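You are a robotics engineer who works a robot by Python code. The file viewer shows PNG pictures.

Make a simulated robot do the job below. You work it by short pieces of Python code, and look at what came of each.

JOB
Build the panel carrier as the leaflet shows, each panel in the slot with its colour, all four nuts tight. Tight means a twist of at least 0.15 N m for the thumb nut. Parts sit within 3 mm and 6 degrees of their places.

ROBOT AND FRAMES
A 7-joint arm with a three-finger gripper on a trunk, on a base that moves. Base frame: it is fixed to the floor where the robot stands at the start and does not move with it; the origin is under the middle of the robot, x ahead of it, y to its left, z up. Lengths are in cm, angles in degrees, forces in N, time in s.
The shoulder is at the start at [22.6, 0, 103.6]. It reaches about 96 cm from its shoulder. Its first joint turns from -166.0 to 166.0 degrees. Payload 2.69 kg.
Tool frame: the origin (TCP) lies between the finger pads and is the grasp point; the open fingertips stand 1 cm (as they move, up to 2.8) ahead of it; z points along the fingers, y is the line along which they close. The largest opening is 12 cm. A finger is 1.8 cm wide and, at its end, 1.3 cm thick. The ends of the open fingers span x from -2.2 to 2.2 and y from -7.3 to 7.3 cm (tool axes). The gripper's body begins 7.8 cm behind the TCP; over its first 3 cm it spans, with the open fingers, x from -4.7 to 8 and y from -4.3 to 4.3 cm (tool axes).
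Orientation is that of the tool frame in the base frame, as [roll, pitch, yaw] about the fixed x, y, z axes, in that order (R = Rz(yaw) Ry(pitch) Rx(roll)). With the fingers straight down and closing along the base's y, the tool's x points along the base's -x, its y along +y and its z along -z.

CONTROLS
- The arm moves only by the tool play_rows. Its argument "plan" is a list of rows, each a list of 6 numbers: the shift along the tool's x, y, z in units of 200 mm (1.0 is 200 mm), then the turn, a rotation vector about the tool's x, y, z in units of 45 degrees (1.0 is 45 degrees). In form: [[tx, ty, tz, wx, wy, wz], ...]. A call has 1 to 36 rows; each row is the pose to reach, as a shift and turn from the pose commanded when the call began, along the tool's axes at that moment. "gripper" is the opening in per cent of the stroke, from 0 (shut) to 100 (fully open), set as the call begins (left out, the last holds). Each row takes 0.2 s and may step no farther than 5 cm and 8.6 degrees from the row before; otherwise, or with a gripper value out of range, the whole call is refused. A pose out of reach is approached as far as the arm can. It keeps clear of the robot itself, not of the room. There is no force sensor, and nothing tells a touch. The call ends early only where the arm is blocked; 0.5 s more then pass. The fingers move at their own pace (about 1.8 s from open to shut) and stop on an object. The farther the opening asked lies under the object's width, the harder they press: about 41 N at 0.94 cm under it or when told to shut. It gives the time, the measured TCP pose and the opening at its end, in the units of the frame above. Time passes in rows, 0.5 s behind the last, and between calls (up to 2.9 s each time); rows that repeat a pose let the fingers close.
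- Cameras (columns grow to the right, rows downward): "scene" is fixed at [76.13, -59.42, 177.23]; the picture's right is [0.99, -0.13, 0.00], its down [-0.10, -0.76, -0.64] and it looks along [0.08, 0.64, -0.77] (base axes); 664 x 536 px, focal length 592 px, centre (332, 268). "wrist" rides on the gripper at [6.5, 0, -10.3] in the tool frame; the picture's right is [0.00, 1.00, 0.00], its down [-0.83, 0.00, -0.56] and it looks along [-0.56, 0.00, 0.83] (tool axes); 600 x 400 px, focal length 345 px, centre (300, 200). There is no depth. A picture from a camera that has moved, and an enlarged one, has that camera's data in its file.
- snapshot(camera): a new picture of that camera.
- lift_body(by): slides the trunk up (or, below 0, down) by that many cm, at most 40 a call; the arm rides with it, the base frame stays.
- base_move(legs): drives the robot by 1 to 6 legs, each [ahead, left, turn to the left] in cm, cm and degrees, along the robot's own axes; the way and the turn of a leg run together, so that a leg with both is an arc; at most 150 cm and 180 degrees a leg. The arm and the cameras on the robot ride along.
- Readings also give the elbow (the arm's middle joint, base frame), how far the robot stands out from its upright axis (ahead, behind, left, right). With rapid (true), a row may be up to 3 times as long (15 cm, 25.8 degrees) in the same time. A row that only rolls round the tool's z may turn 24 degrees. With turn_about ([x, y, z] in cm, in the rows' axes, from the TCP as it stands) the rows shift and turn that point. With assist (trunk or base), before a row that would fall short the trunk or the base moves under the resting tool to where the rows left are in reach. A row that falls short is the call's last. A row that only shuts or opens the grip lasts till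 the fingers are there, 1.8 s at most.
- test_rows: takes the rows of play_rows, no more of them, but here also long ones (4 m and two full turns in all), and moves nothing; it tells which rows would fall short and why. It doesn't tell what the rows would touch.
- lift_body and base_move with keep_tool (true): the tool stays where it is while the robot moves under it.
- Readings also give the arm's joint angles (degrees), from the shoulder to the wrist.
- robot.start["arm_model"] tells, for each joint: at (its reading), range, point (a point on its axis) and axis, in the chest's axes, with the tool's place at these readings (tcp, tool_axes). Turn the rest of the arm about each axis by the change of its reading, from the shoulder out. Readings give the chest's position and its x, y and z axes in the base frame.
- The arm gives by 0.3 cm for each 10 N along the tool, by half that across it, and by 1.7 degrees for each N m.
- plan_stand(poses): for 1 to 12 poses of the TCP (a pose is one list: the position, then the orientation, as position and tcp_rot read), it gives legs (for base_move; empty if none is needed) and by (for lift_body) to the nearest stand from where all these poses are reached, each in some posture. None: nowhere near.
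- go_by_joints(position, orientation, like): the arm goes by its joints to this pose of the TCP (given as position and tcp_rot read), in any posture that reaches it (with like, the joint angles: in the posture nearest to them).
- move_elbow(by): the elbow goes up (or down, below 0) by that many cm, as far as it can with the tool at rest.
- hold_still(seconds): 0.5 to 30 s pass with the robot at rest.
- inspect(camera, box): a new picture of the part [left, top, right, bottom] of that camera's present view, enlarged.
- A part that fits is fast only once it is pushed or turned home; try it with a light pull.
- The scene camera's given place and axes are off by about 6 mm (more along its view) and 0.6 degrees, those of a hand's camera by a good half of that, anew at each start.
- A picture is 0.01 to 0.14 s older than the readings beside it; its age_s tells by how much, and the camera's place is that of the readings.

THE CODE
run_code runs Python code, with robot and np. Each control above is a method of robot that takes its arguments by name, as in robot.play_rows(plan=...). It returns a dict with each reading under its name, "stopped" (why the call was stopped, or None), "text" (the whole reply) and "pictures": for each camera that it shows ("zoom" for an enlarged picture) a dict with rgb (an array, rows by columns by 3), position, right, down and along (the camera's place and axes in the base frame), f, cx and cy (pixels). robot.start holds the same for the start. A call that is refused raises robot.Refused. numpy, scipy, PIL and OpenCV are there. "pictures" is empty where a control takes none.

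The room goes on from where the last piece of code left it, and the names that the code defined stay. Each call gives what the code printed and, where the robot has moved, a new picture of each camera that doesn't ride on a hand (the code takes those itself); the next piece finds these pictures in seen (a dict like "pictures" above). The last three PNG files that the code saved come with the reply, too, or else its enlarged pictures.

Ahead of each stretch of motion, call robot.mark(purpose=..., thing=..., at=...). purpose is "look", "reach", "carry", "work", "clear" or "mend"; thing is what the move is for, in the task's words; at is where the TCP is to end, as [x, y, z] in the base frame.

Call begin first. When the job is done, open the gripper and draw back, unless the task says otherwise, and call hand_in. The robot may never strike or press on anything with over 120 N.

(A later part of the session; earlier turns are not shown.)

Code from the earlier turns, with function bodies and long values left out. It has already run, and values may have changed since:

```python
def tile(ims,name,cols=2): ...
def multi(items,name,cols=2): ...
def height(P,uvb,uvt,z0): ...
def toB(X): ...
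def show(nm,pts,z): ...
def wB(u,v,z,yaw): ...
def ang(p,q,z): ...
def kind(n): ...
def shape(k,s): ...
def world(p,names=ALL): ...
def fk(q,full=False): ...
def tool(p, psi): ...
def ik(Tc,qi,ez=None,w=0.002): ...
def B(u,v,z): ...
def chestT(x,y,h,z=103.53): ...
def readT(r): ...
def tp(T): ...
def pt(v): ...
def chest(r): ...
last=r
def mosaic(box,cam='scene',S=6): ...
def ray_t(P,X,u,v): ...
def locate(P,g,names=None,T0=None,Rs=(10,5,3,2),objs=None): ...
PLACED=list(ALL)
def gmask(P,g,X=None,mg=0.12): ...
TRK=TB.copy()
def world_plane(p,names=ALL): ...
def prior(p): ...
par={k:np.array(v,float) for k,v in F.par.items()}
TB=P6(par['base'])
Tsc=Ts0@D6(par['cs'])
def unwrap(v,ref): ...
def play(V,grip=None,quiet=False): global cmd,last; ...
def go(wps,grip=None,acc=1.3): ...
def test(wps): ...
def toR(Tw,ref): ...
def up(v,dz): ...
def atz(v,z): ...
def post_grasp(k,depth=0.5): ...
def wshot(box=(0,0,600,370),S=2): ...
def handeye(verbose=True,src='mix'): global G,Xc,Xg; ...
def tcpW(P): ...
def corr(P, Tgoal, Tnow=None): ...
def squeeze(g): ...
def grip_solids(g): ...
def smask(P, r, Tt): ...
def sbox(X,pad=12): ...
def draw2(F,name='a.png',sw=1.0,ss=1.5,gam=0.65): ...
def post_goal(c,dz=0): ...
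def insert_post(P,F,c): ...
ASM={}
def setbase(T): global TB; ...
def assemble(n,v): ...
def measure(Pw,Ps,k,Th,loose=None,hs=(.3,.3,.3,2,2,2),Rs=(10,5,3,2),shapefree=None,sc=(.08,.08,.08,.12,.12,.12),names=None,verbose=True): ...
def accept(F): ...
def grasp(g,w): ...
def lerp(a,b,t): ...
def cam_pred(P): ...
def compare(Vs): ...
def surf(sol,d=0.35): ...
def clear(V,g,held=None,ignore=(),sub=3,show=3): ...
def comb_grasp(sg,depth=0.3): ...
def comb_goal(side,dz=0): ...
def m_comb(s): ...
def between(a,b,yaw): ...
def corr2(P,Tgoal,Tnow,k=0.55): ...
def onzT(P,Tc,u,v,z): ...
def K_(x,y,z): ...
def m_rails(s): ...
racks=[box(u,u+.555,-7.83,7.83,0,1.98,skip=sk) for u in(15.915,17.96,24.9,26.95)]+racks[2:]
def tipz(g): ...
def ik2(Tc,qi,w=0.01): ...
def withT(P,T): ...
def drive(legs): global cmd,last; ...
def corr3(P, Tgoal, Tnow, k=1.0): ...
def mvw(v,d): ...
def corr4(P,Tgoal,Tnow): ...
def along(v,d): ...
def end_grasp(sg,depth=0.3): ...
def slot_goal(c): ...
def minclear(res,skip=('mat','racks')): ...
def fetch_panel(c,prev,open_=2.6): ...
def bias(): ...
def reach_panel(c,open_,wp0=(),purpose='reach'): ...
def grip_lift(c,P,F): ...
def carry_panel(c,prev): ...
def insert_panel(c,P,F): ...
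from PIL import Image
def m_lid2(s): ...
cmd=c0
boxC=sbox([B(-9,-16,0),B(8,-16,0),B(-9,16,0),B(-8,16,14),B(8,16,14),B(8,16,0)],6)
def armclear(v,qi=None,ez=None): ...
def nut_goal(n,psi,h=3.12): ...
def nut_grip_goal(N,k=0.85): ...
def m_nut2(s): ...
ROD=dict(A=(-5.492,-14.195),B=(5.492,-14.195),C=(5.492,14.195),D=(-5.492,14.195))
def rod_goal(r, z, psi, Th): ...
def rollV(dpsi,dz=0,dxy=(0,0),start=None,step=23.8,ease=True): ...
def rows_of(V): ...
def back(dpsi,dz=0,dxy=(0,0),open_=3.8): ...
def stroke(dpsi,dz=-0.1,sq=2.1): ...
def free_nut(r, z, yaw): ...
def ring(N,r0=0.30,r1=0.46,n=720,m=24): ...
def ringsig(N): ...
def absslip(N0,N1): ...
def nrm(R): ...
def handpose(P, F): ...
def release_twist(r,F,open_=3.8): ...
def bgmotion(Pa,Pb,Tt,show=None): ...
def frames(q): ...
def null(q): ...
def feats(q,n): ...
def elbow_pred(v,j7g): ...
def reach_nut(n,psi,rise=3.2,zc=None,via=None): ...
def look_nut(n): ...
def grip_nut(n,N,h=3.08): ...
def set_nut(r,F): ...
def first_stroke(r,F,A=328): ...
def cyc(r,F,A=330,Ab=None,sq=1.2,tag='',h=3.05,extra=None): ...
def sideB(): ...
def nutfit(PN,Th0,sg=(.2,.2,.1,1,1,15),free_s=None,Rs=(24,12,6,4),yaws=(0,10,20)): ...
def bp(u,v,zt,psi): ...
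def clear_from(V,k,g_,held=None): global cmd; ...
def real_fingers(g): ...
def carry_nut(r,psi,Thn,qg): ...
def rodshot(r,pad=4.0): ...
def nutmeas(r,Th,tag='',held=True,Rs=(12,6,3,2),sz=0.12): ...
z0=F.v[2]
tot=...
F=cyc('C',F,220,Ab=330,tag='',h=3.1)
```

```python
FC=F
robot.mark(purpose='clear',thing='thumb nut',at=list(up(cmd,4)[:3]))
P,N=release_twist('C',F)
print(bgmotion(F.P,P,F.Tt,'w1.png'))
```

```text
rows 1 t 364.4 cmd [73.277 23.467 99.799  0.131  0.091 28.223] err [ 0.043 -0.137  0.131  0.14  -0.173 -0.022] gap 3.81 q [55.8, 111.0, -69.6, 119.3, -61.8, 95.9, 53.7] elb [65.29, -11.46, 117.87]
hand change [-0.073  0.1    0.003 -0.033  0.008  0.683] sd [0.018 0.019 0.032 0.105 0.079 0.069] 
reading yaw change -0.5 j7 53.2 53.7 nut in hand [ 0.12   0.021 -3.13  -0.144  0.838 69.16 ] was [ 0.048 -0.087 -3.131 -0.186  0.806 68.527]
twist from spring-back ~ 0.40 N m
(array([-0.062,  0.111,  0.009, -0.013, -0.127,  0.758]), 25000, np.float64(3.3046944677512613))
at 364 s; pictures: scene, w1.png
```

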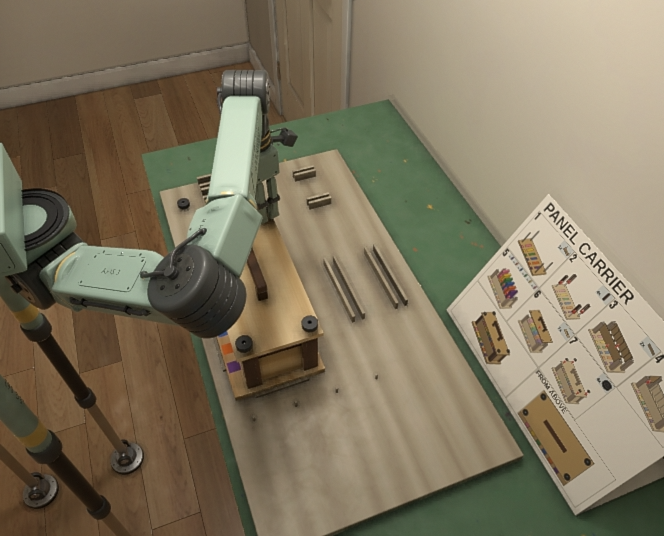

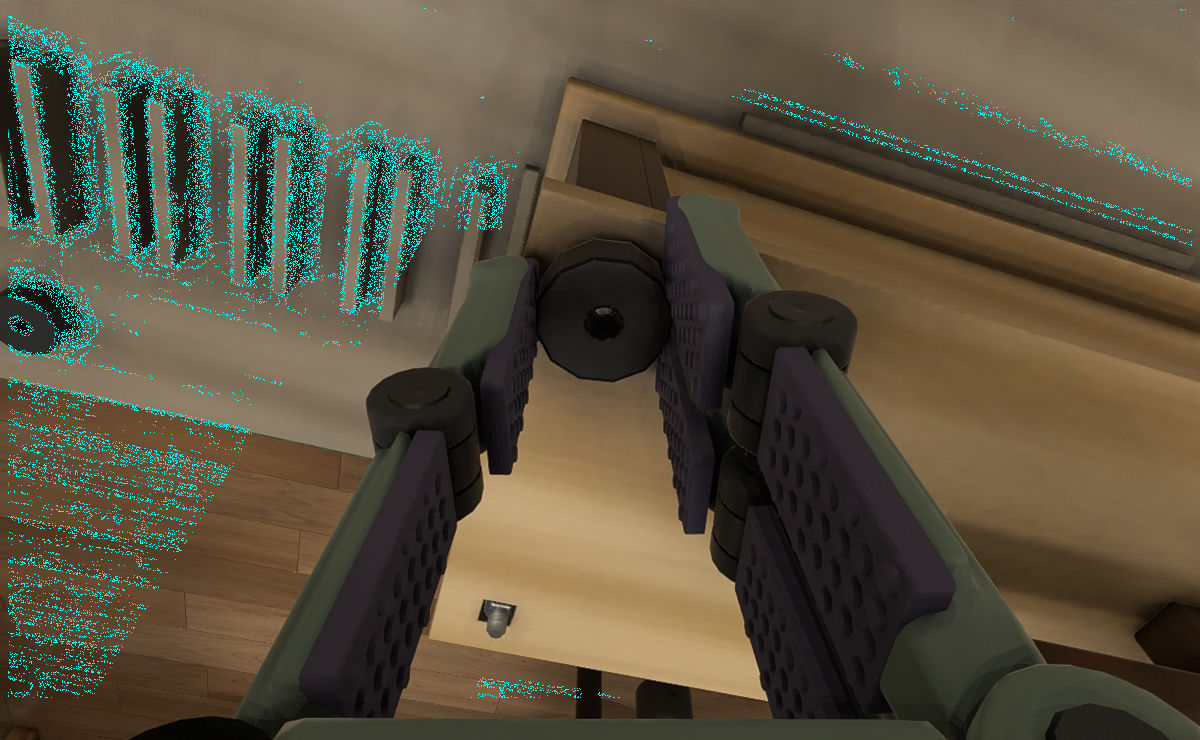

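```python
accept(FC);assemble('nut2',[*ROD['C'],11.34,0,0,FC.v[5]])
print([ (s['rings'].reshape(-1,3).min(0).round(1),s['rings'].reshape(-1,3).max(0).round(1)) for s in racks])
for psi in(103,125,150,175):
    g=nut_goal('nut1',psi)-bias();res=clear([g],3.8);print(psi,elbow_pred(g,100-psi))
```

```text
[(array([15.9, -7.8,  0. ]), array([16.5,  7.8,  2. ])), (array([18. , -7.8,  0. ]), array([18.5,  7.8,  2. ])), (array([24.9, -7.8,  0. ]), array([25.5,  7.8,  2. ])), (array([27. , -7.8,  0. ]), array([27.5,  7.8,  2. ])), (array([18.5, 24. ,  0. ]), array([23.9, 24.7,  2. ])), (array([18.5, 34. ,  0. ]), array([23.9, 34.7,  2. ])), (array([-2.9, 17.5,  0. ]), array([ 3.3, 18.1,  2. ]))]
clearance: [(('hand', 'mat'), 0.37, 0), (('hand', 'nut1'), 0.47, 0)] rows 0
103 (np.float64(112.74635286367204), array([ 17.636, 104.067, -84.543, 129.501, -75.645,  85.1  ,  21.613]))
clearance: [(('hand', 'mat'), 0.38, 0), (('hand', 'nut1'), 0.45, 0)] rows 0
125 (np.float64(112.60580572751748), array([ 17.612, 103.828, -84.436, 129.5  , -75.763,  85.333,  -0.327]))
clearance: [(('hand', 'mat'), 0.38, 0), (('hand', 'nut1'), 0.47, 0)] rows 0
150 (np.float64(112.44610689532583), array([ 17.585, 103.557, -84.314, 129.5  , -75.897,  85.597, -25.26 ]))
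clearance: [(('hand', 'mat'), 0.38, 0), (('hand', 'nut1'), 0.53, 0)] rows 0
175 (np.float64(112.28642275112185), array([ 17.557, 103.286, -84.192, 129.5  , -76.03 ,  85.861, -50.194]))
at 364 s; pictures: none, as the robot has not moved
```

```python
racks.append(box(-2.9,3.3,17.5,41.8,0,2.0))
g=nut_goal('nut1',103)-bias()
t1=up(cmd,3.4);t1[5]+=6
a=up(g,5.5);a[5]-=5
wp=[(up(cmd,1.6),2.0,0),(t1,3.5,1.4),(bp(-2.5,27,12.0,72),4.4,4),(a,4.2,2.5),(up(g,0.25),2.0,0)]
V=route(cmd,wp);res=clear(V,3.8);res2=clear_from(V,4,3.8);test(wp)
assert minclear(res)>0.3 and res[('hand','racks')][0]>0.7
robot.mark(purpose='reach',thing='thumb nut',at=list(g[:3]))
go(wp)
N=look_nut('nut1')
```

```text
clearance: [(('hand', 'nut2'), 0.44, 1), (('hand', 'nut1'), 0.46, 14), (('hand', 'mat'), 0.62, 15), (('hand', 'lid'), 0.74, 0), (('hand', 'racks'), 1.24, 13), (('hand', 'base'), 1.39, 0)] rows 16
clearance: [(('hand', 'nut1'), 0.46, 10), (('hand', 'mat'), 0.62, 11), (('hand', 'racks'), 1.24, 9), (('hand', 'nut2'), 1.4, 1), (('hand', 'lid'), 2.13, 2), (('hand', 'base'), 2.17, 1)] rows 12
16 every row is in reach
rows 16 t 367.9 cmd [ 55.998  40.712  87.326   0.066   0.098 103.267] err [ 0.062 -0.042 -0.116  0.031 -0.075  0.033] gap 3.81 q [17.7, 103.0, -84.1, 129.4, -76.2, 86.2, 21.6] elb [73.71, 9.03, 112.44]
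[  0.099   0.013  -3.25   -0.038   0.279 -80.877] 0.3912827885327687 expected [  0.056  -0.046  -3.342  -0.048   0.068 -81.121]
at 368 s; pictures: scene, l.png
```

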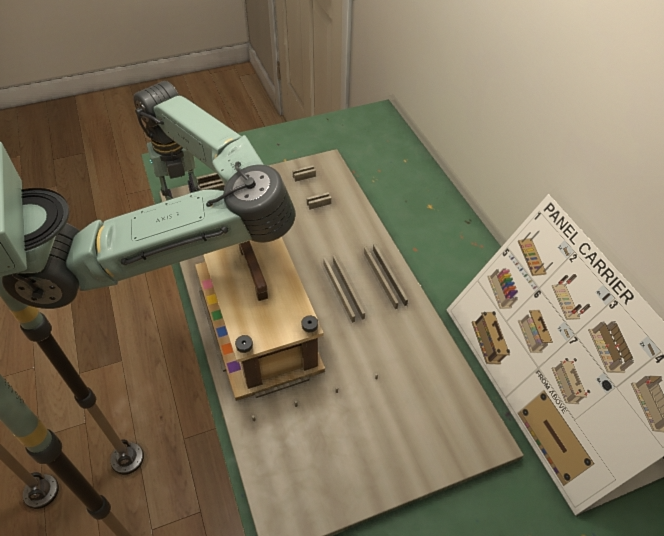

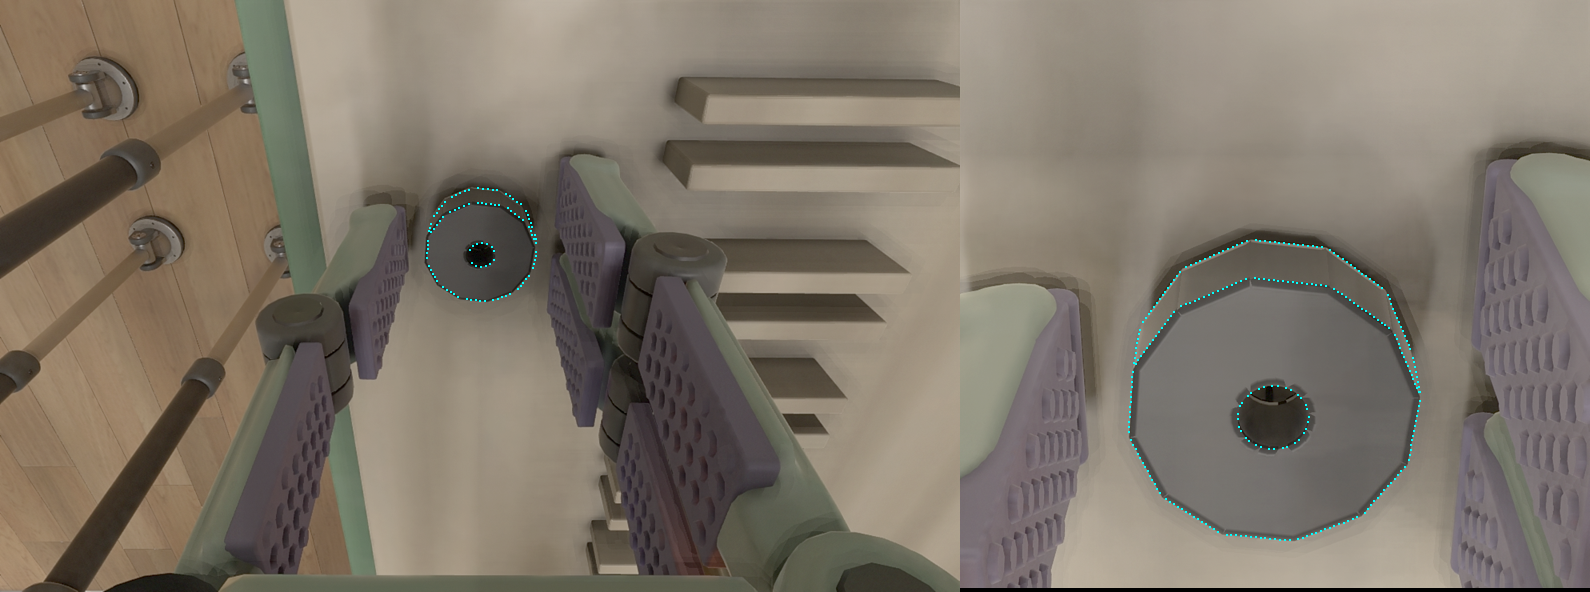

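```python
N2=grip_nut('nut1',N,h=3.08);Thn=N2.Th
assert last['finger_gap']>2.5 and N2.q<0.6
pre,wp,res,q=carry_nut('D',257,Thn,[60,104,-56,136,-55,102,-160]);print(res.get(('hand','racks')))
assert minclear(res)>1.0 and -168<q[6]<-155
robot.mark(purpose='carry',thing='thumb nut',at=list(up(pre,-0.95)[:3]))
go(wp);assert last['finger_gap']>2.4
F=nutmeas('D',Thn)
```

```text
rows 2 t 368.5 cmd [ 55.972  40.775  87.157   0.066   0.098 103.267] err [ 0.068 -0.035  0.043  0.031 -0.075  0.033] gap 2.63 q [17.6, 103.0, -84.3, 129.3, -76.4, 86.1, 21.6] elb [73.71, 9.03, 112.44]
gripped [  0.107  -0.067  -3.157   0.103   0.654 -80.305] 0.3000208919589055
[ 62.69   21.085 101.084   0.066   0.098 257.267] [  56.951  103.229  -54.614  134.71   -54.73   103.779 -157.883]
clearance: [(('held', 'base'), 1.3, 22), (('hand', 'base'), 1.43, 22), (('hand', 'lid'), 1.81, 22), (('held', 'lid'), 1.88, 22), (('hand', 'racks'), 2.58, 0), (('hand', 'postD'), 2.65, 22)] rows 23
27 every row is in reach
(np.float64(2.5770686324609073), 0)
rows 27 t 374.3 cmd [ 62.69   21.085 101.084   0.066   0.098 257.267] err [ 0.08  -0.115 -0.104 -0.012 -0.315  0.132] gap 2.63 q [57.2, 103.3, -54.4, 134.9, -54.8, 103.8, -157.9] elb [65.41, -13.24, 114.43]
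in hand [  0.105  -0.068  -3.16    0.122   0.764 -79.836] q 0.51
nut in board [ -5.565  14.157  12.64    0.746  -0.591 164.621] off rod [-0.073 -0.038] base [71.739  8.449 12.721] lid [ -0.03    0.06   10.355 179.897]
tcp-cmd [ 0.056 -0.054 -0.002  0.115 -0.254  0.125] sd [0.034 0.036 0.044 0.141 0.162 0.18 ]
at 374 s; pictures: scene, g.png, n.png
```

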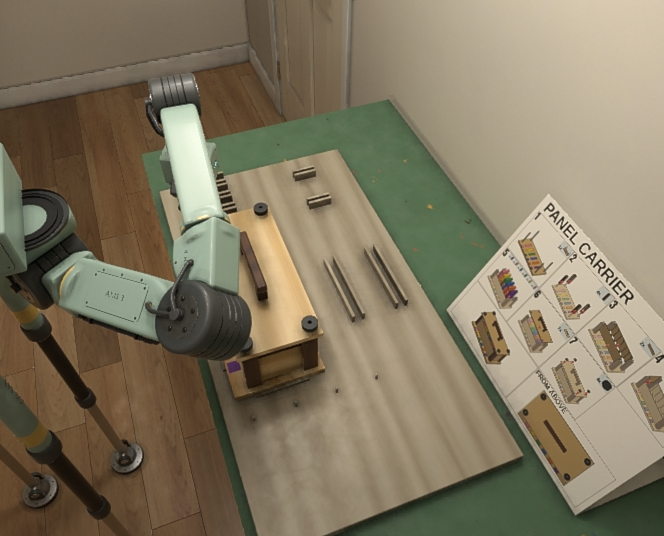

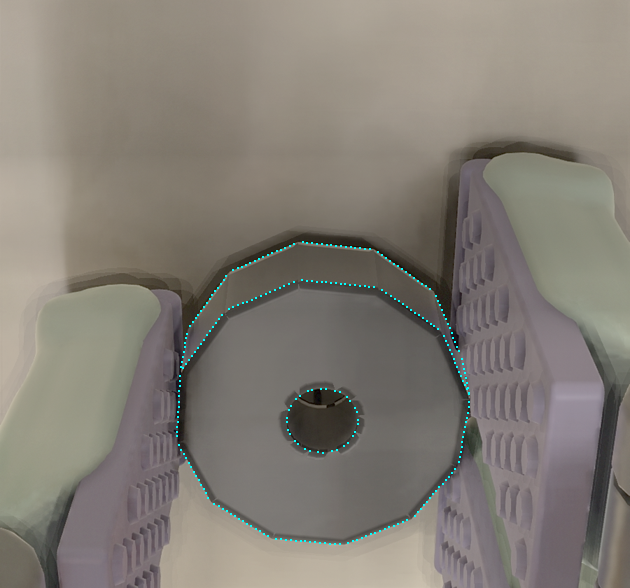

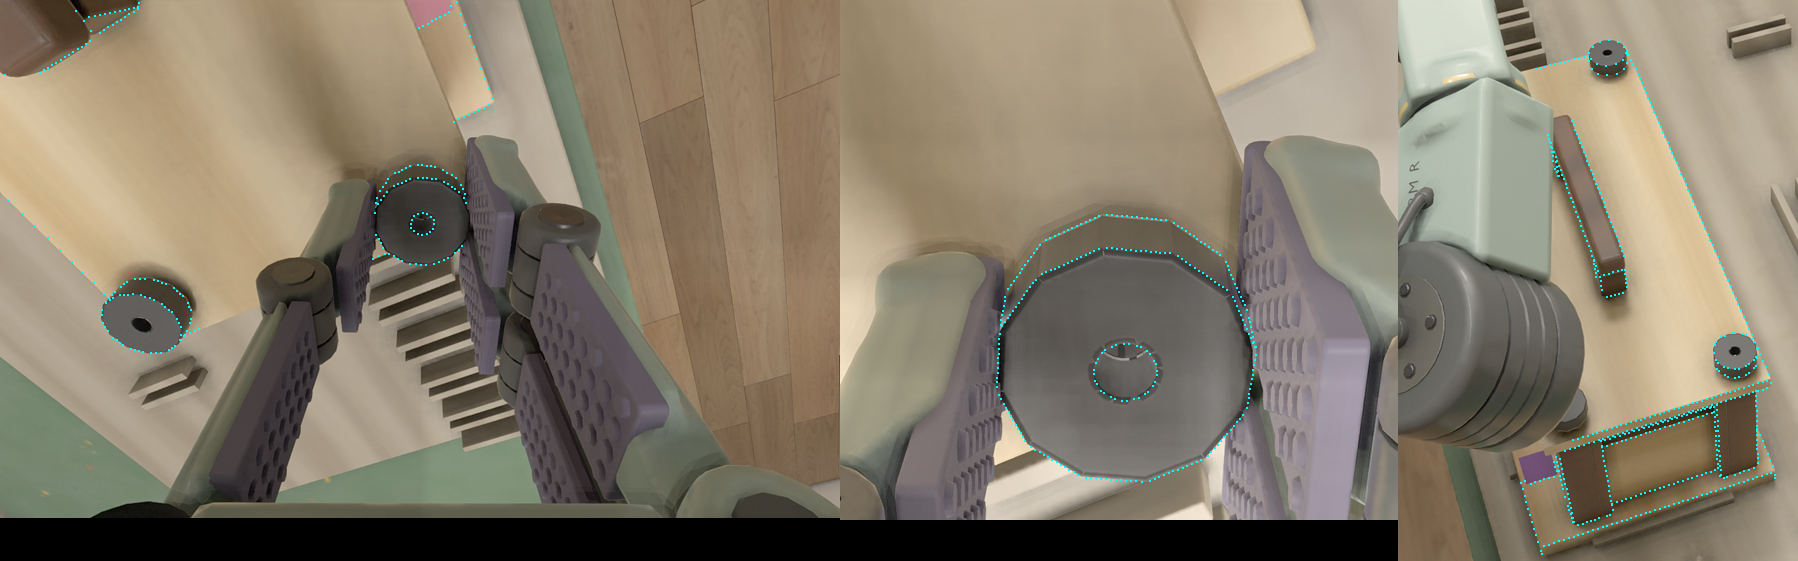

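```python
F=set_nut('D',F);z0=F.v[2]
if z0<11.93 and np.abs(F.v[:2]-ROD['D']).max()<0.1:
    V=rollV(-326,-0.03);t=robot.test_rows(plan=rows_of(V))['text'];print(t);assert 'every row' in t
    F=first_stroke('D',F,326);print(z0,'->',F.v[2])
```

```text
[ 0.064  0.048 -1.001  0.     0.     0.   ]
rows 4 t 375.3 cmd [ 62.753  21.132 100.083   0.066   0.098 257.267] err [ 0.107 -0.202  0.197 -0.186 -0.173 -0.067] gap 2.63 q [57.1, 102.5, -55.5, 135.6, -55.9, 103.5, -157.8] elb [65.57, -13.6, 113.55]
in hand [  0.101  -0.068  -3.171   0.014   0.789 -79.831] q 0.37
nut in board [ -5.524  14.149  11.813   0.689  -0.417 164.603] off rod [-0.032 -0.046] base [71.749  8.452 12.676] lid [ -0.025   0.063  10.356 179.891]
tcp-cmd [ 0.058 -0.082  0.183 -0.04  -0.202  0.057] sd [0.032 0.03  0.024 0.121 0.136 0.158]
every row is in reach
rows 15 t 378.7 cmd [ 62.753  21.132 100.053   0.066   0.098 -68.733] err [-0.053 -0.062  0.147  0.007 -0.284  0.233] gap 2.63 q [66.5, 116.1, -59.2, 135.8, -50.6, 90.2, 158.3] elb [59.74, -15.08, 120.98]
in hand [  0.103  -0.071  -3.164  -0.071   0.554 -79.783] q 0.42
nut in board [  -5.488   14.133   11.713    0.541    0.062 -160.706] off rod [ 0.004 -0.062] base [71.76   8.461 12.657] lid [ -0.033   0.064  10.356 179.909]
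tcp-cmd [ 0.049 -0.041  0.107 -0.01  -0.208  0.668] sd [0.052 0.047 0.064 0.187 0.186 0.228]
slip [(np.float64(0.04808501522951758), np.float32(0.97529924)), (np.float64(90.04808501522952), np.float32(0.47993317)), (np.float64(270.0480850152295), np.float32(0.46919173))]
11.812667480337097 -> 11.712702013189457
at 379 s; pictures: scene, n0.png, n1.png
```

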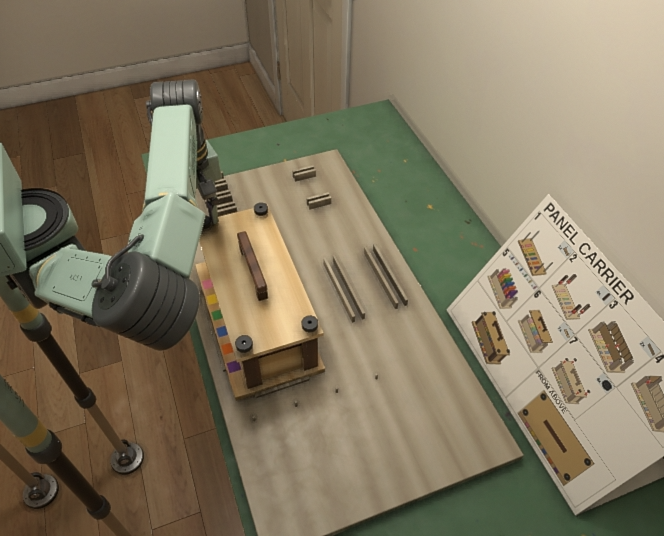

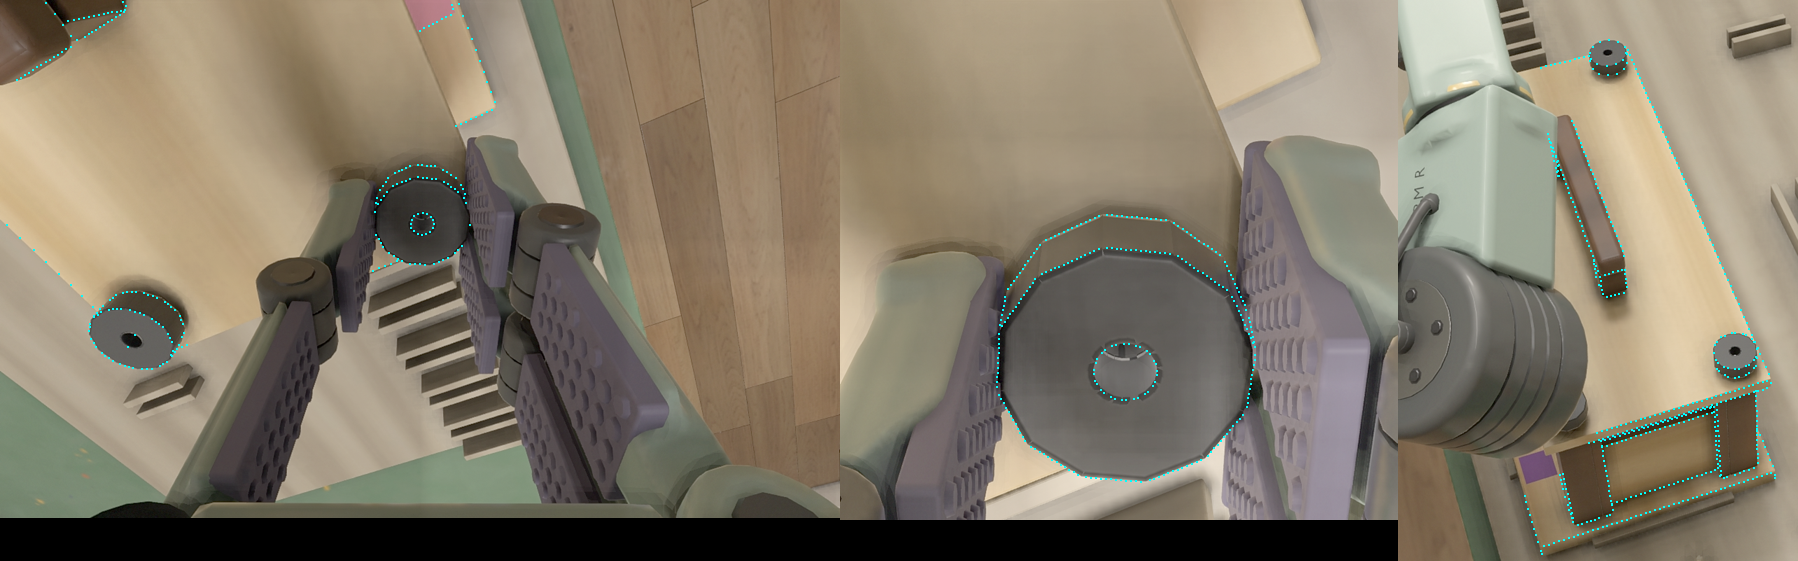

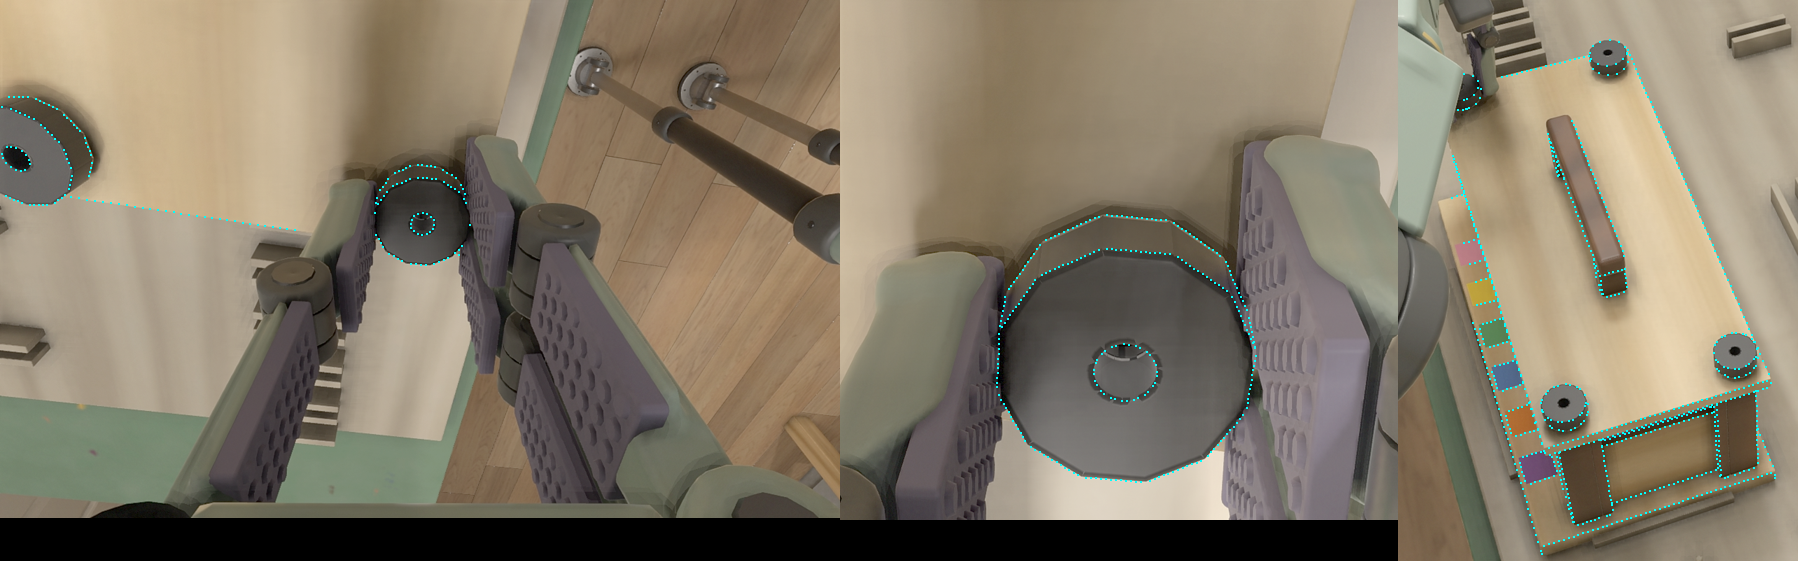

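```python
tot=326
for i in range(3):
    F=cyc('D',F,330,Ab=330,tag='',h=3.08);tot+=330-F.slip
    if abs(F.slip)>5 or np.abs(F.v[:2]-ROD['D']).max()>0.15:break
print(tot)
```

```text
rows 16 t 382.5 cmd [ 62.753  21.132 100.153   0.066   0.098 261.267] err [-0.053 -0.092  0.017  0.176  0.17   0.333] gap 3.84 q [55.6, 99.6, -54.8, 135.8, -56.8, 105.8, -160.5] elb [66.47, -12.86, 112.06]
  before [  0.108  -0.042  -3.139   0.259   0.536 -50.177] 0.41
rows 16 t 386.9 cmd [ 62.753  21.132 100.063   0.066   0.098 -68.733] err [ 0.117 -0.192 -0.033  0.084  0.068 -0.067] gap 2.64 q [65.4, 114.5, -59.2, 135.9, -51.3, 91.4, 159.6] elb [60.62, -14.88, 120.36]
in hand [  0.114  -0.091  -3.132   0.054   0.437 -49.548] q 0.4
nut in board [  -5.5     14.112   11.634    0.553    0.126 -130.948] off rod [-0.008 -0.083] base [71.768  8.469 12.621] lid [ -0.033   0.062  10.355 179.909]
tcp-cmd [ 0.087 -0.036 -0.015  0.043  0.023  0.135] sd [0.052 0.053 0.069 0.189 0.189 0.231]
  >>> z 11.634 slip 0.6 match [0.95, 0.49, 0.48]
rows 16 t 391.2 cmd [ 62.753  21.132 100.074   0.066   0.098 261.267] err [-0.023 -0.022  0.066  0.048 -0.014  0.033] gap 3.82 q [54.8, 99.1, -54.4, 135.5, -56.8, 106.7, -159.6] elb [66.54, -12.78, 111.18]
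  before [  0.147  -0.081  -3.197   0.244   0.495 -19.795] 0.37
rows 16 t 395.4 cmd [ 62.753  21.132  99.984   0.066   0.098 -68.733] err [-0.063 -0.182 -0.004 -0.008  0.031 -0.367] gap 2.58 q [66.4, 116.2, -59.5, 135.9, -50.5, 89.8, 158.7] elb [59.97, -15.15, 121.18]
in hand [  0.178  -0.024  -3.179  -0.009   0.48  -19.834] q 0.37
nut in board [  -5.491   14.124   11.531    0.534    0.169 -101.406] off rod [ 0.001 -0.071] base [71.767  8.472 12.62 ] lid [ -0.032   0.061  10.355 179.91 ]
tcp-cmd [ 0.006  0.018  0.009 -0.005 -0.015 -0.028] sd [0.051 0.048 0.064 0.188 0.186 0.222]
  >>> z 11.531 slip -0.0 match [0.95, 0.5, 0.47]
rows 16 t 399.4 cmd [ 62.753  21.132  99.971   0.066   0.098 261.267] err [ 0.097 -0.202 -0.001  0.063  0.085 -0.067] gap 3.8 q [56.1, 100.2, -55.4, 135.9, -56.9, 105.0, -160.8] elb [66.1, -13.17, 112.18]
  before [ 0.055 -0.135 -3.128  0.236  0.562  9.922] 0.4
rows 16 t 403.7 cmd [ 62.753  21.132  99.881   0.066   0.098 -68.733] err [ 0.017 -0.182 -0.001 -0.066 -0.098  0.133] gap 2.63 q [65.2, 114.2, -59.5, 136.1, -51.7, 91.5, 159.6] elb [60.51, -14.74, 120.1]
in hand [ 0.067 -0.074 -3.112  0.149  0.64  10.187] q 0.39
nut in board [ -5.499  14.115  11.445   0.602   0.026 -70.943] off rod [-0.007 -0.08 ] base [71.768  8.471 12.605] lid [ -0.033   0.063  10.356 179.908]
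tcp-cmd [ 0.087 -0.07  -0.041 -0.116 -0.064  0.41 ] sd [0.053 0.051 0.067 0.19  0.188 0.241]
  >>> z 11.445 slip 0.3 match [0.95, 0.5, 0.48]
1315.1456185787156
at 404 s; pictures: scene, n.png
```

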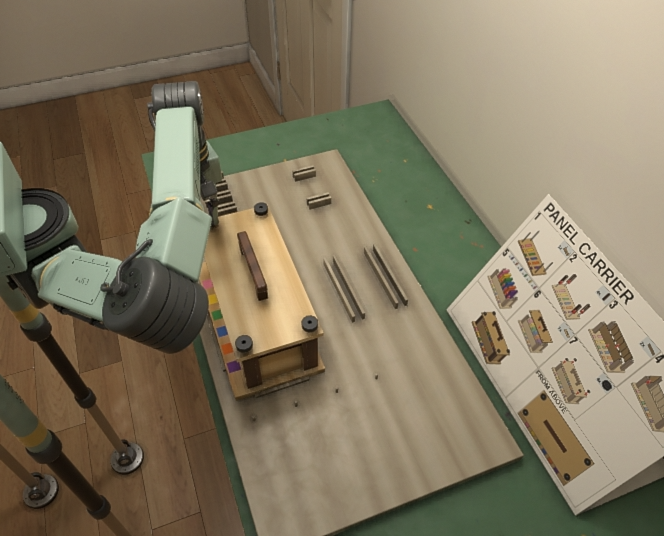

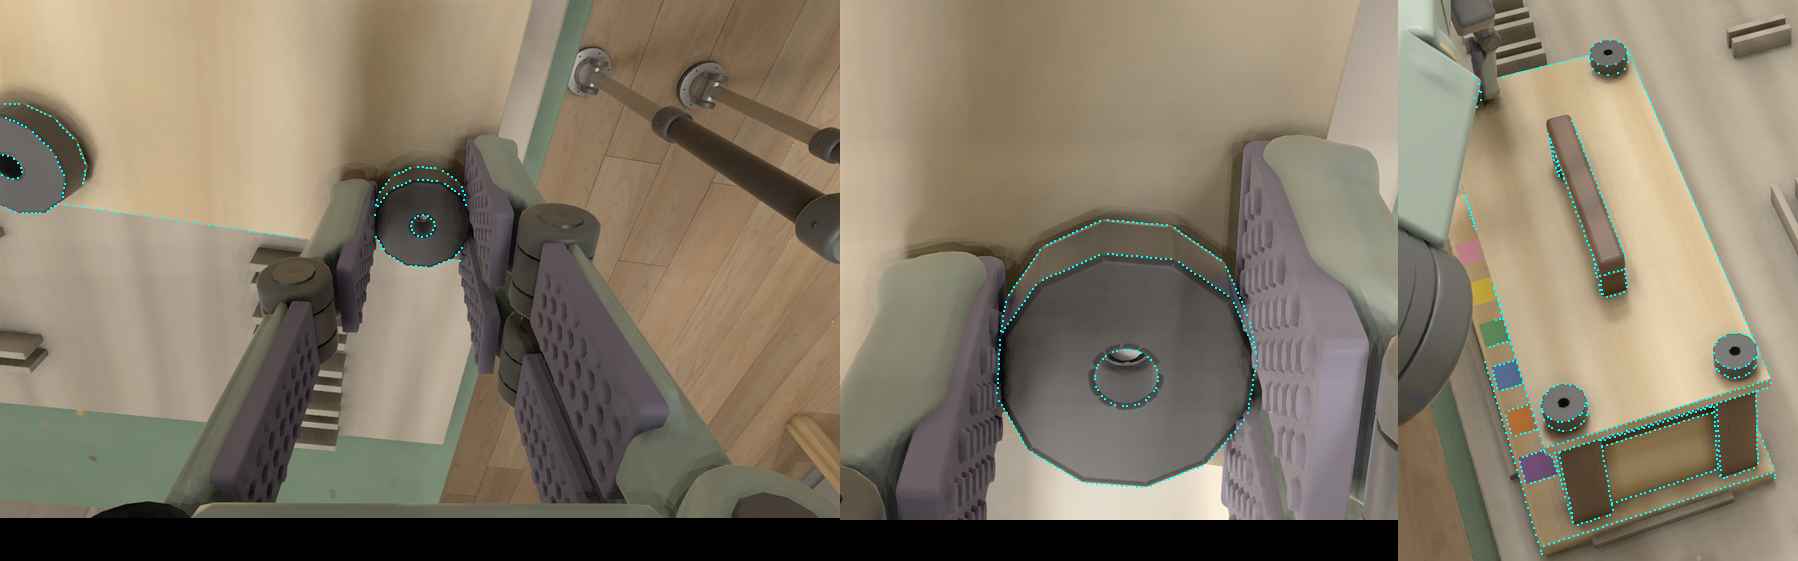

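```python
F=cyc('D',F,226,Ab=260,tag='',h=3.05);print(last['tcp_rot'],cmd[5])
```

```text
rows 13 t 407.1 cmd [ 62.753  21.132  99.855   0.066   0.098 191.267] err [-0.003 -0.152 -0.035  0.09   0.138  0.132] gap 3.82 q [59.0, 104.6, -56.8, 135.8, -55.4, 100.7, -93.8] elb [64.58, -14.03, 114.68]
  before [  0.213  -0.011  -3.166   0.027   0.786 110.166] 0.36
rows 12 t 410.6 cmd [ 62.753  21.132  99.794   0.066   0.098 -34.733] err [ 0.037 -0.172 -0.114 -0.096 -0.319  0.533] gap 2.66 q [63.2, 110.9, -58.7, 136.2, -53.3, 94.5, 127.6] elb [62.18, -15.07, 118.35]
in hand [ -0.033  -0.061  -3.114  -0.07    0.588 120.751] q 0.45
nut in board [-5.472 14.175 11.328  0.391  0.343 73.94 ] off rod [ 0.02 -0.02] base [71.754  8.481 12.605] lid [ -0.032   0.056  10.355 179.9  ]
tcp-cmd [ 0.097 -0.057 -0.07  -0.02  -0.214  0.734] sd [0.071 0.039 0.106 0.198 0.191 0.205]
  >>> z 11.328 slip 40.6 match [0.91, 0.6, 0.47]
[-179.9, -0.2, -34.2] -34.73258293645006
at 411 s; pictures: scene, n.png
```

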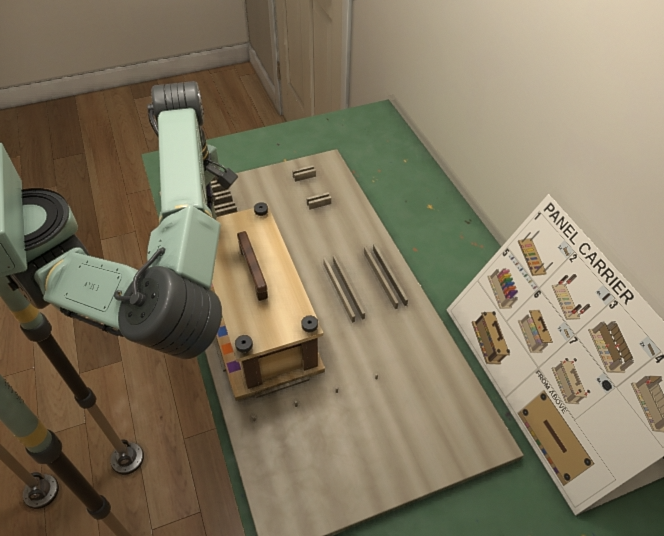

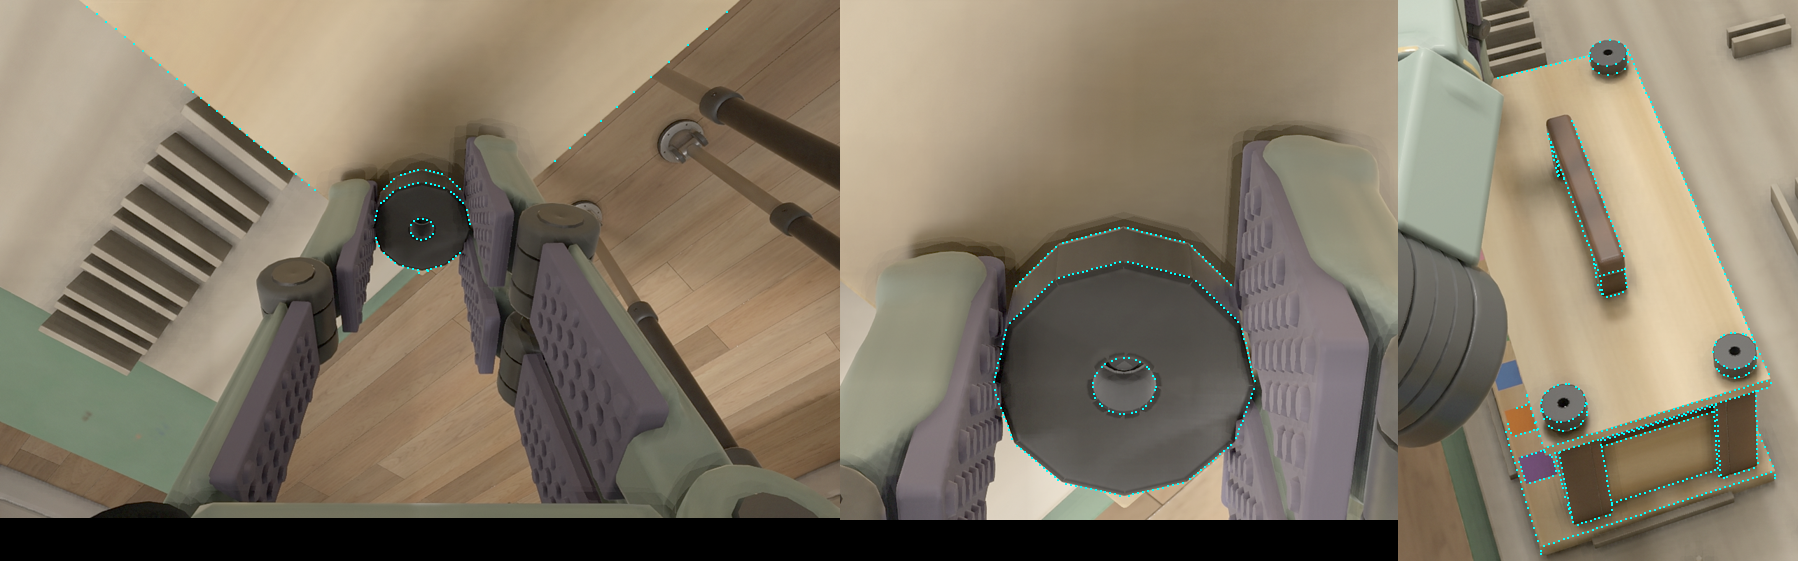

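```python
FD=F
robot.mark(purpose='clear',thing='thumb nut',at=list(up(cmd,4)[:3]))
P,N=release_twist('D',F,open_=4.5)
print(bgmotion(F.P,P,F.Tt,'w1.png'))
```

```text
rows 1 t 411.3 cmd [ 62.753  21.132  99.794   0.066   0.098 -34.733] err [ 0.017 -0.162 -0.124  0.041 -0.294  0.033] gap 4.5 q [63.3, 111.0, -58.7, 136.2, -53.3, 94.4, 128.0] elb [61.79, -14.89, 118.64]
hand change [-0.014  0.01  -0.009 -0.005  0.002  0.708] sd [0.11  0.04  0.167 0.199 0.193 0.231] 
reading yaw change -0.5 j7 127.6 128.0 nut in hand [ -0.013  -0.058  -3.11   -0.073   0.717 121.445] was [ -0.033  -0.061  -3.114  -0.07    0.588 120.751]
twist from spring-back ~ 0.42 N m
(array([-0.007, -0.019,  0.045, -0.03 ,  0.026,  0.657]), 25000, np.float64(1.2474284759469398))
at 411 s; pictures: scene, w1.png
```

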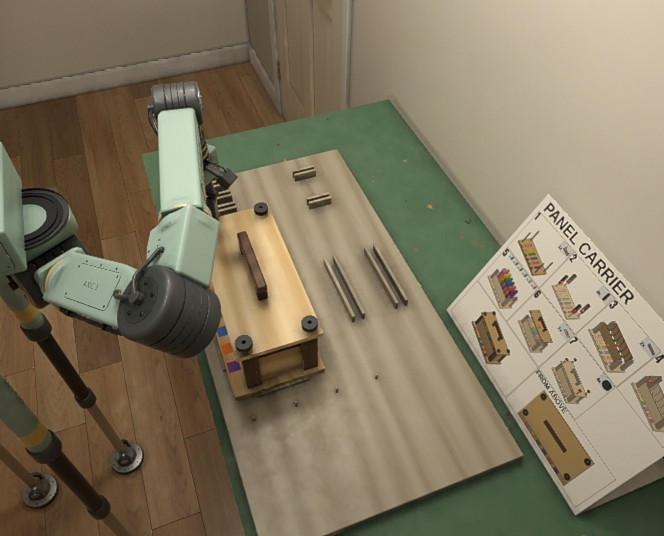

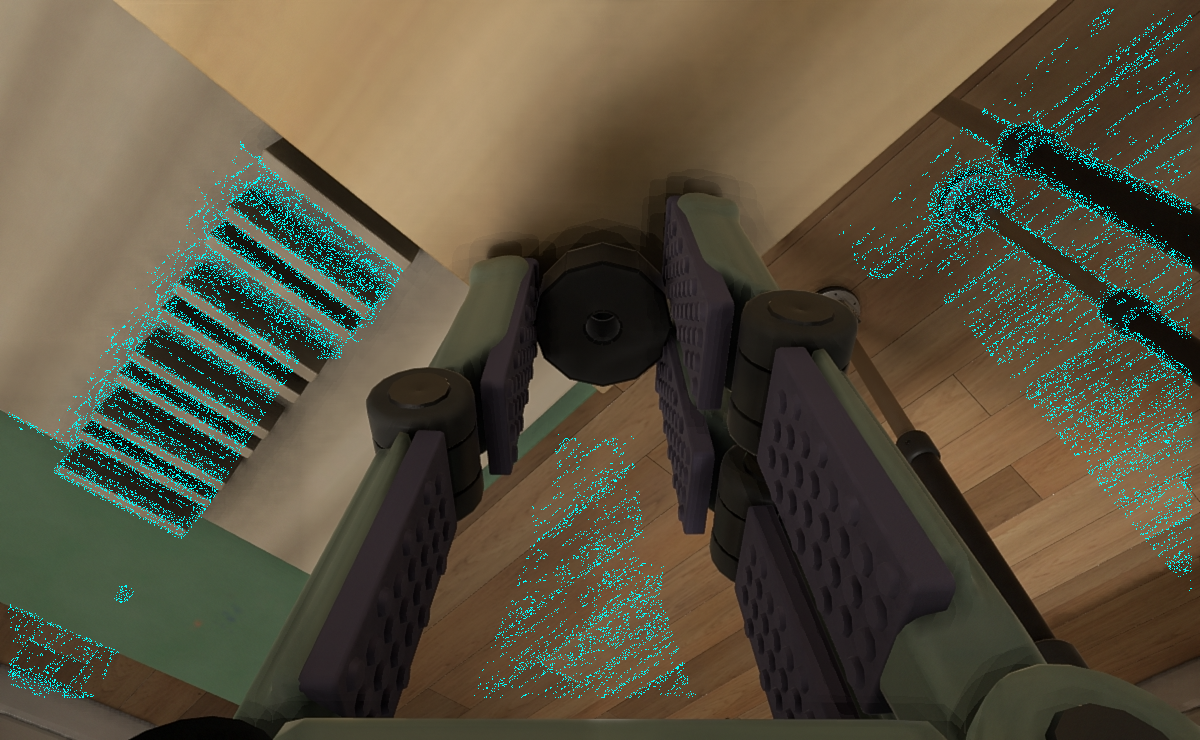

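```python
accept(FD);assemble('nut1',[*ROD['D'],11.34,0,0,FD.v[5]])
e=cmd.copy();e[:3]+=[-1.0,5,14]
wp=[(up(cmd,4.5),2.8,2.0),(e,4.0,0)]
V=route(cmd,wp);res=clear(V,8);res2=clear_from(V,2,12);r=test(wp)
assert minclear(res)>0.5 and minclear(res2)>0.8 and 'every row' in r['text']
robot.mark(purpose='clear',thing='panel carrier',at=list(e[:3]))
go(wp,grip=12)
S=mosaic(boxC);P=wshot((0,0,600,400))
Image.fromarray((255*(P['rgb']/255.)**0.7).astype(np.uint8)).save('w1.png')
Image.fromarray((255*(S['rgb']/255.)**0.7).astype(np.uint8)).save('s1.png')
print(last['text'])
```

```text
clearance: [(('hand', 'lid'), 1.18, 0), (('hand', 'postD'), 2.03, 0), (('hand', 'pink'), 2.29, 0), (('hand', 'nut1'), 2.54, 1), (('hand', 'yellow'), 2.63, 0), (('hand', 'base'), 2.86, 0)] rows 8
clearance: [] rows 6
8 every row is in reach
rows 8 t 413.4 cmd [ 61.753  26.132 113.794   0.066   0.098 -34.733] err [-0.063 -0.122 -0.114  0.187  0.092  0.032] gap 11.98 q [51.7, 121.2, -48.5, 115.9, -41.7, 106.2, 131.5] elb [63.34, -7.92, 124.32]
time: 413.4
position: [61.69, 26.01, 113.68]
tcp_rot: [-179.9, 0.3, -34.7]
finger_gap: 11.98
joint angles: [51.7, 121.2, -48.5, 115.9, -41.7, 106.2, 131.5]
elbow: [63.34, -7.92, 124.32]
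joints allow a turn about the tool's z of: [40.0, -310.0]
trunk travel left (down, up): [-61.6, -0.2]
robot x, y, heading: [16.4, 3.25, 12.9]
stands out: [55.8, 30.6, 30.6, 30.6]
chest position: [28.98, 6.3, 103.88]
chest axes: [[0.9745, 0.2243, 0.0], [-0.2243, 0.9745, 0.0], [0.0, 0.0, 1.0]]
at 413 s; pictures: scene, w1.png, s1.png
```

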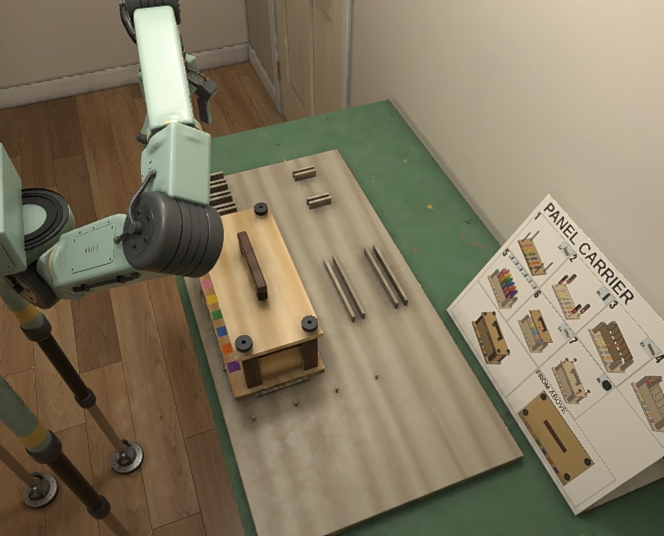

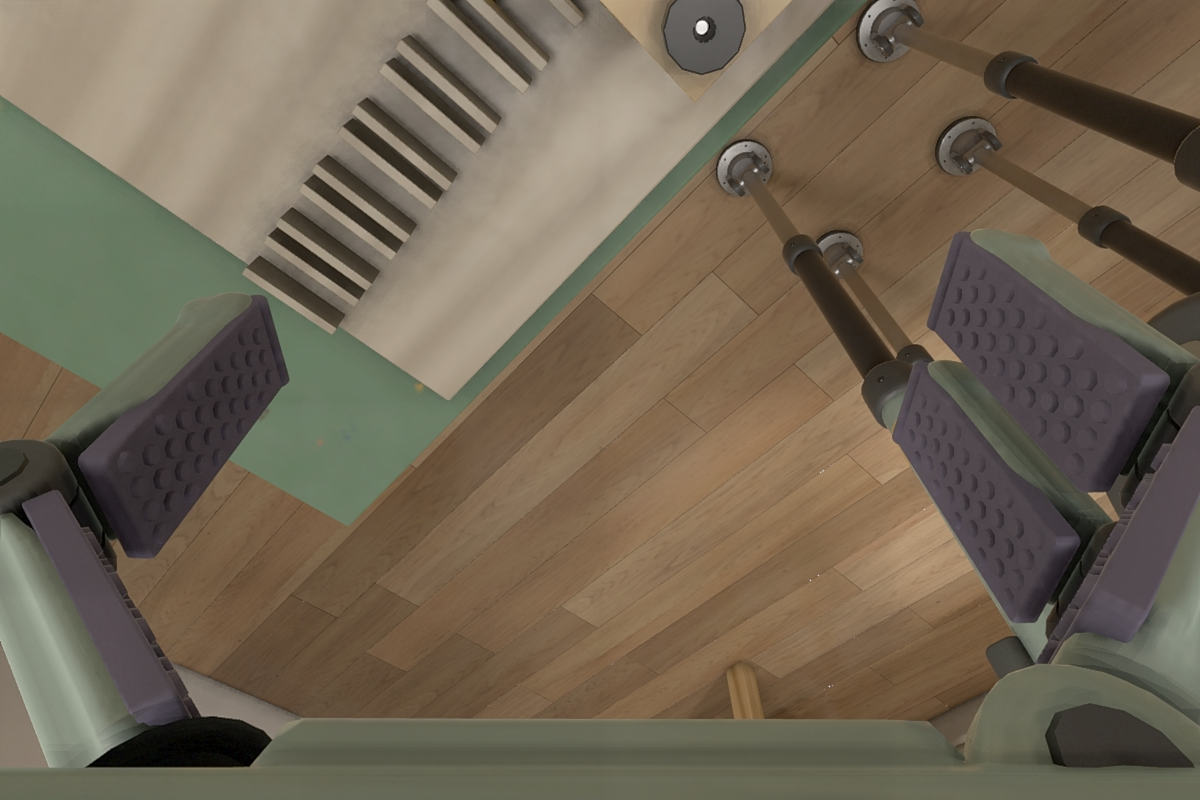

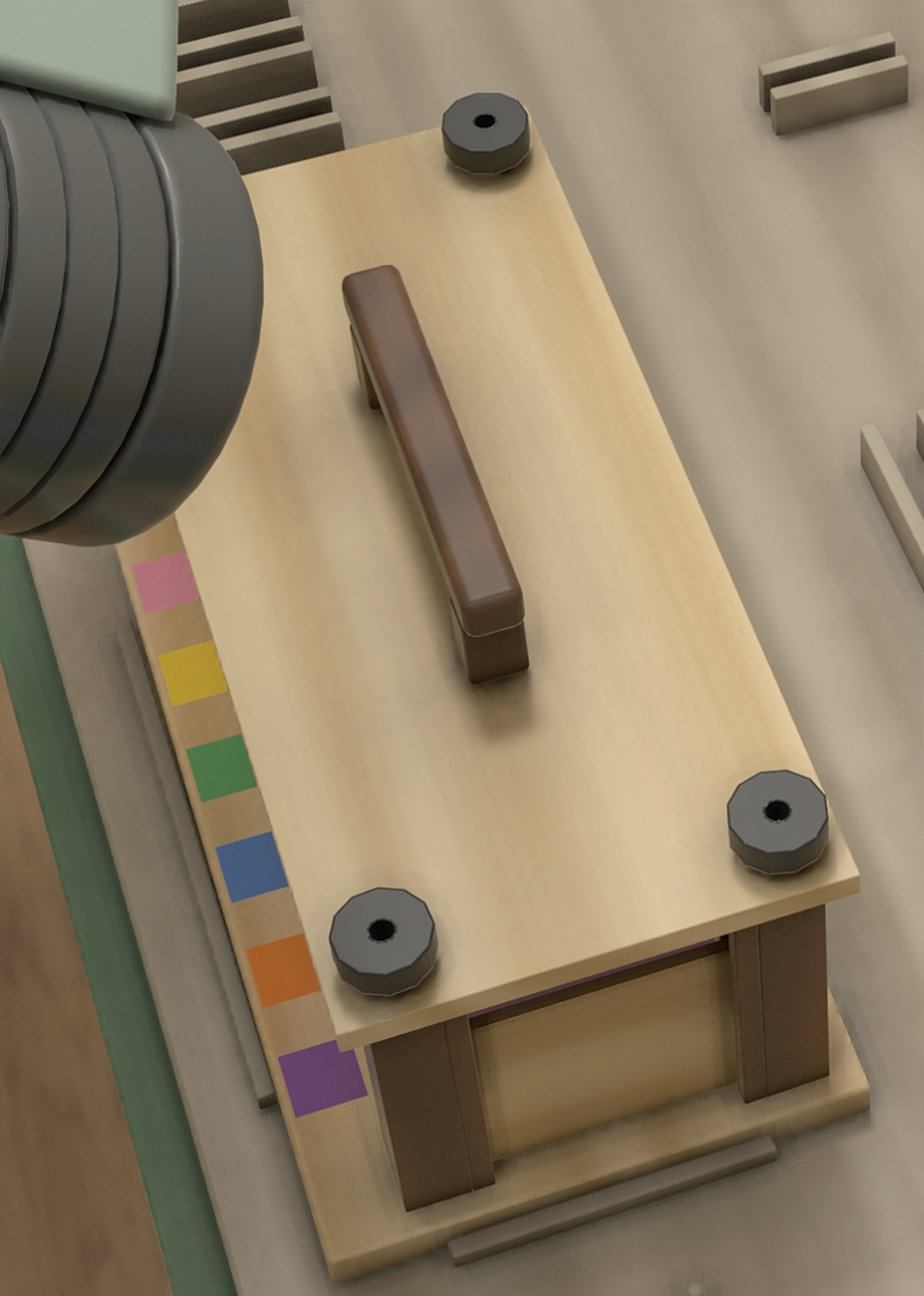

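```python
nn=['nut4','nut3','nut2'];st=world(par,PLACED);p0={n:np.zeros(6) for n in nn+['lid','base']}
def ob_(p):
    Tb=TB@D6(p['base']);o={n:(Tb@ASM[n]@(D6(p[n]) if n in p else np.eye(4)),st[n][1]) for n in ASM};o['base']=(Tb,st['base'][1]);return o
m=np.ones(S['rgb'].shape[:2],np.uint8);m[:570,:285]=0
Ff=Fit(p0,[dict(P=S,cam=lambda p:Tsc,objs=ob_,mask=m)],dict(base=[0,1,5],lid=[0,1,2,5],**{n:[0,2,5] for n in nn}),lambda p:np.concatenate([p[n]/np.array([.2,.2,.2,1,1,8]) for n in p0])).run(Rs=(6,3,2),step=5)
Ff.report()
for n,o in ob_(Ff.par).items():
    if n in nn+['lid']:print(n,toP6(inv(ob_(Ff.par)['base'][0])@o[0]))
print('base now',toP6(ob_(Ff.par)['base'][0]),'start',toP6(TRK))
```

```text
base [-0.005  0.014  0.     0.     0.     0.004] sd [0.006 0.006 0.027]
lid [ 0.003  0.008 -0.009  0.     0.     0.01 ] sd [0.013 0.048 0.074 0.051]
nut4 [ 0.033  0.    -0.021  0.     0.     0.509] sd [0.062 0.091 3.4  ]
nut3 [ 0.004  0.    -0.044  0.     0.     0.58 ] sd [0.09  0.136 3.437]
nut2 [ 0.024  0.    -0.015  0.     0.     0.849] sd [0.121 0.115 4.553]
{(0, 'postA'): (124, 0.39), (0, 'postB'): (120, 0.35), (0, 'end1'): (159, 0.4), (0, 'lid'): (478, 0.24), (0, 'nut4'): (81, 0.4), (0, 'nut3'): (89, 0.47), (0, 'nut2'): (71, 0.3), (0, 'base'): (307, 0.16)}
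lid [ -0.035   0.048  10.346   0.      0.    179.91 ]
nut4 [   5.476  -14.224   11.389    0.       0.    -119.118]
nut3 [ -5.491 -14.191  11.316   0.      0.     80.027]
nut2 [ 5.494 14.219 11.325  0.     0.    85.242]
base now [71.746  8.494 85.275  0.     0.    12.608] start [71.736  8.531 83.907  0.     0.    13.038]
at 413 s; pictures: none, as the robot has not moved
```

Request:
hand_in()

```text
Handed in.
```

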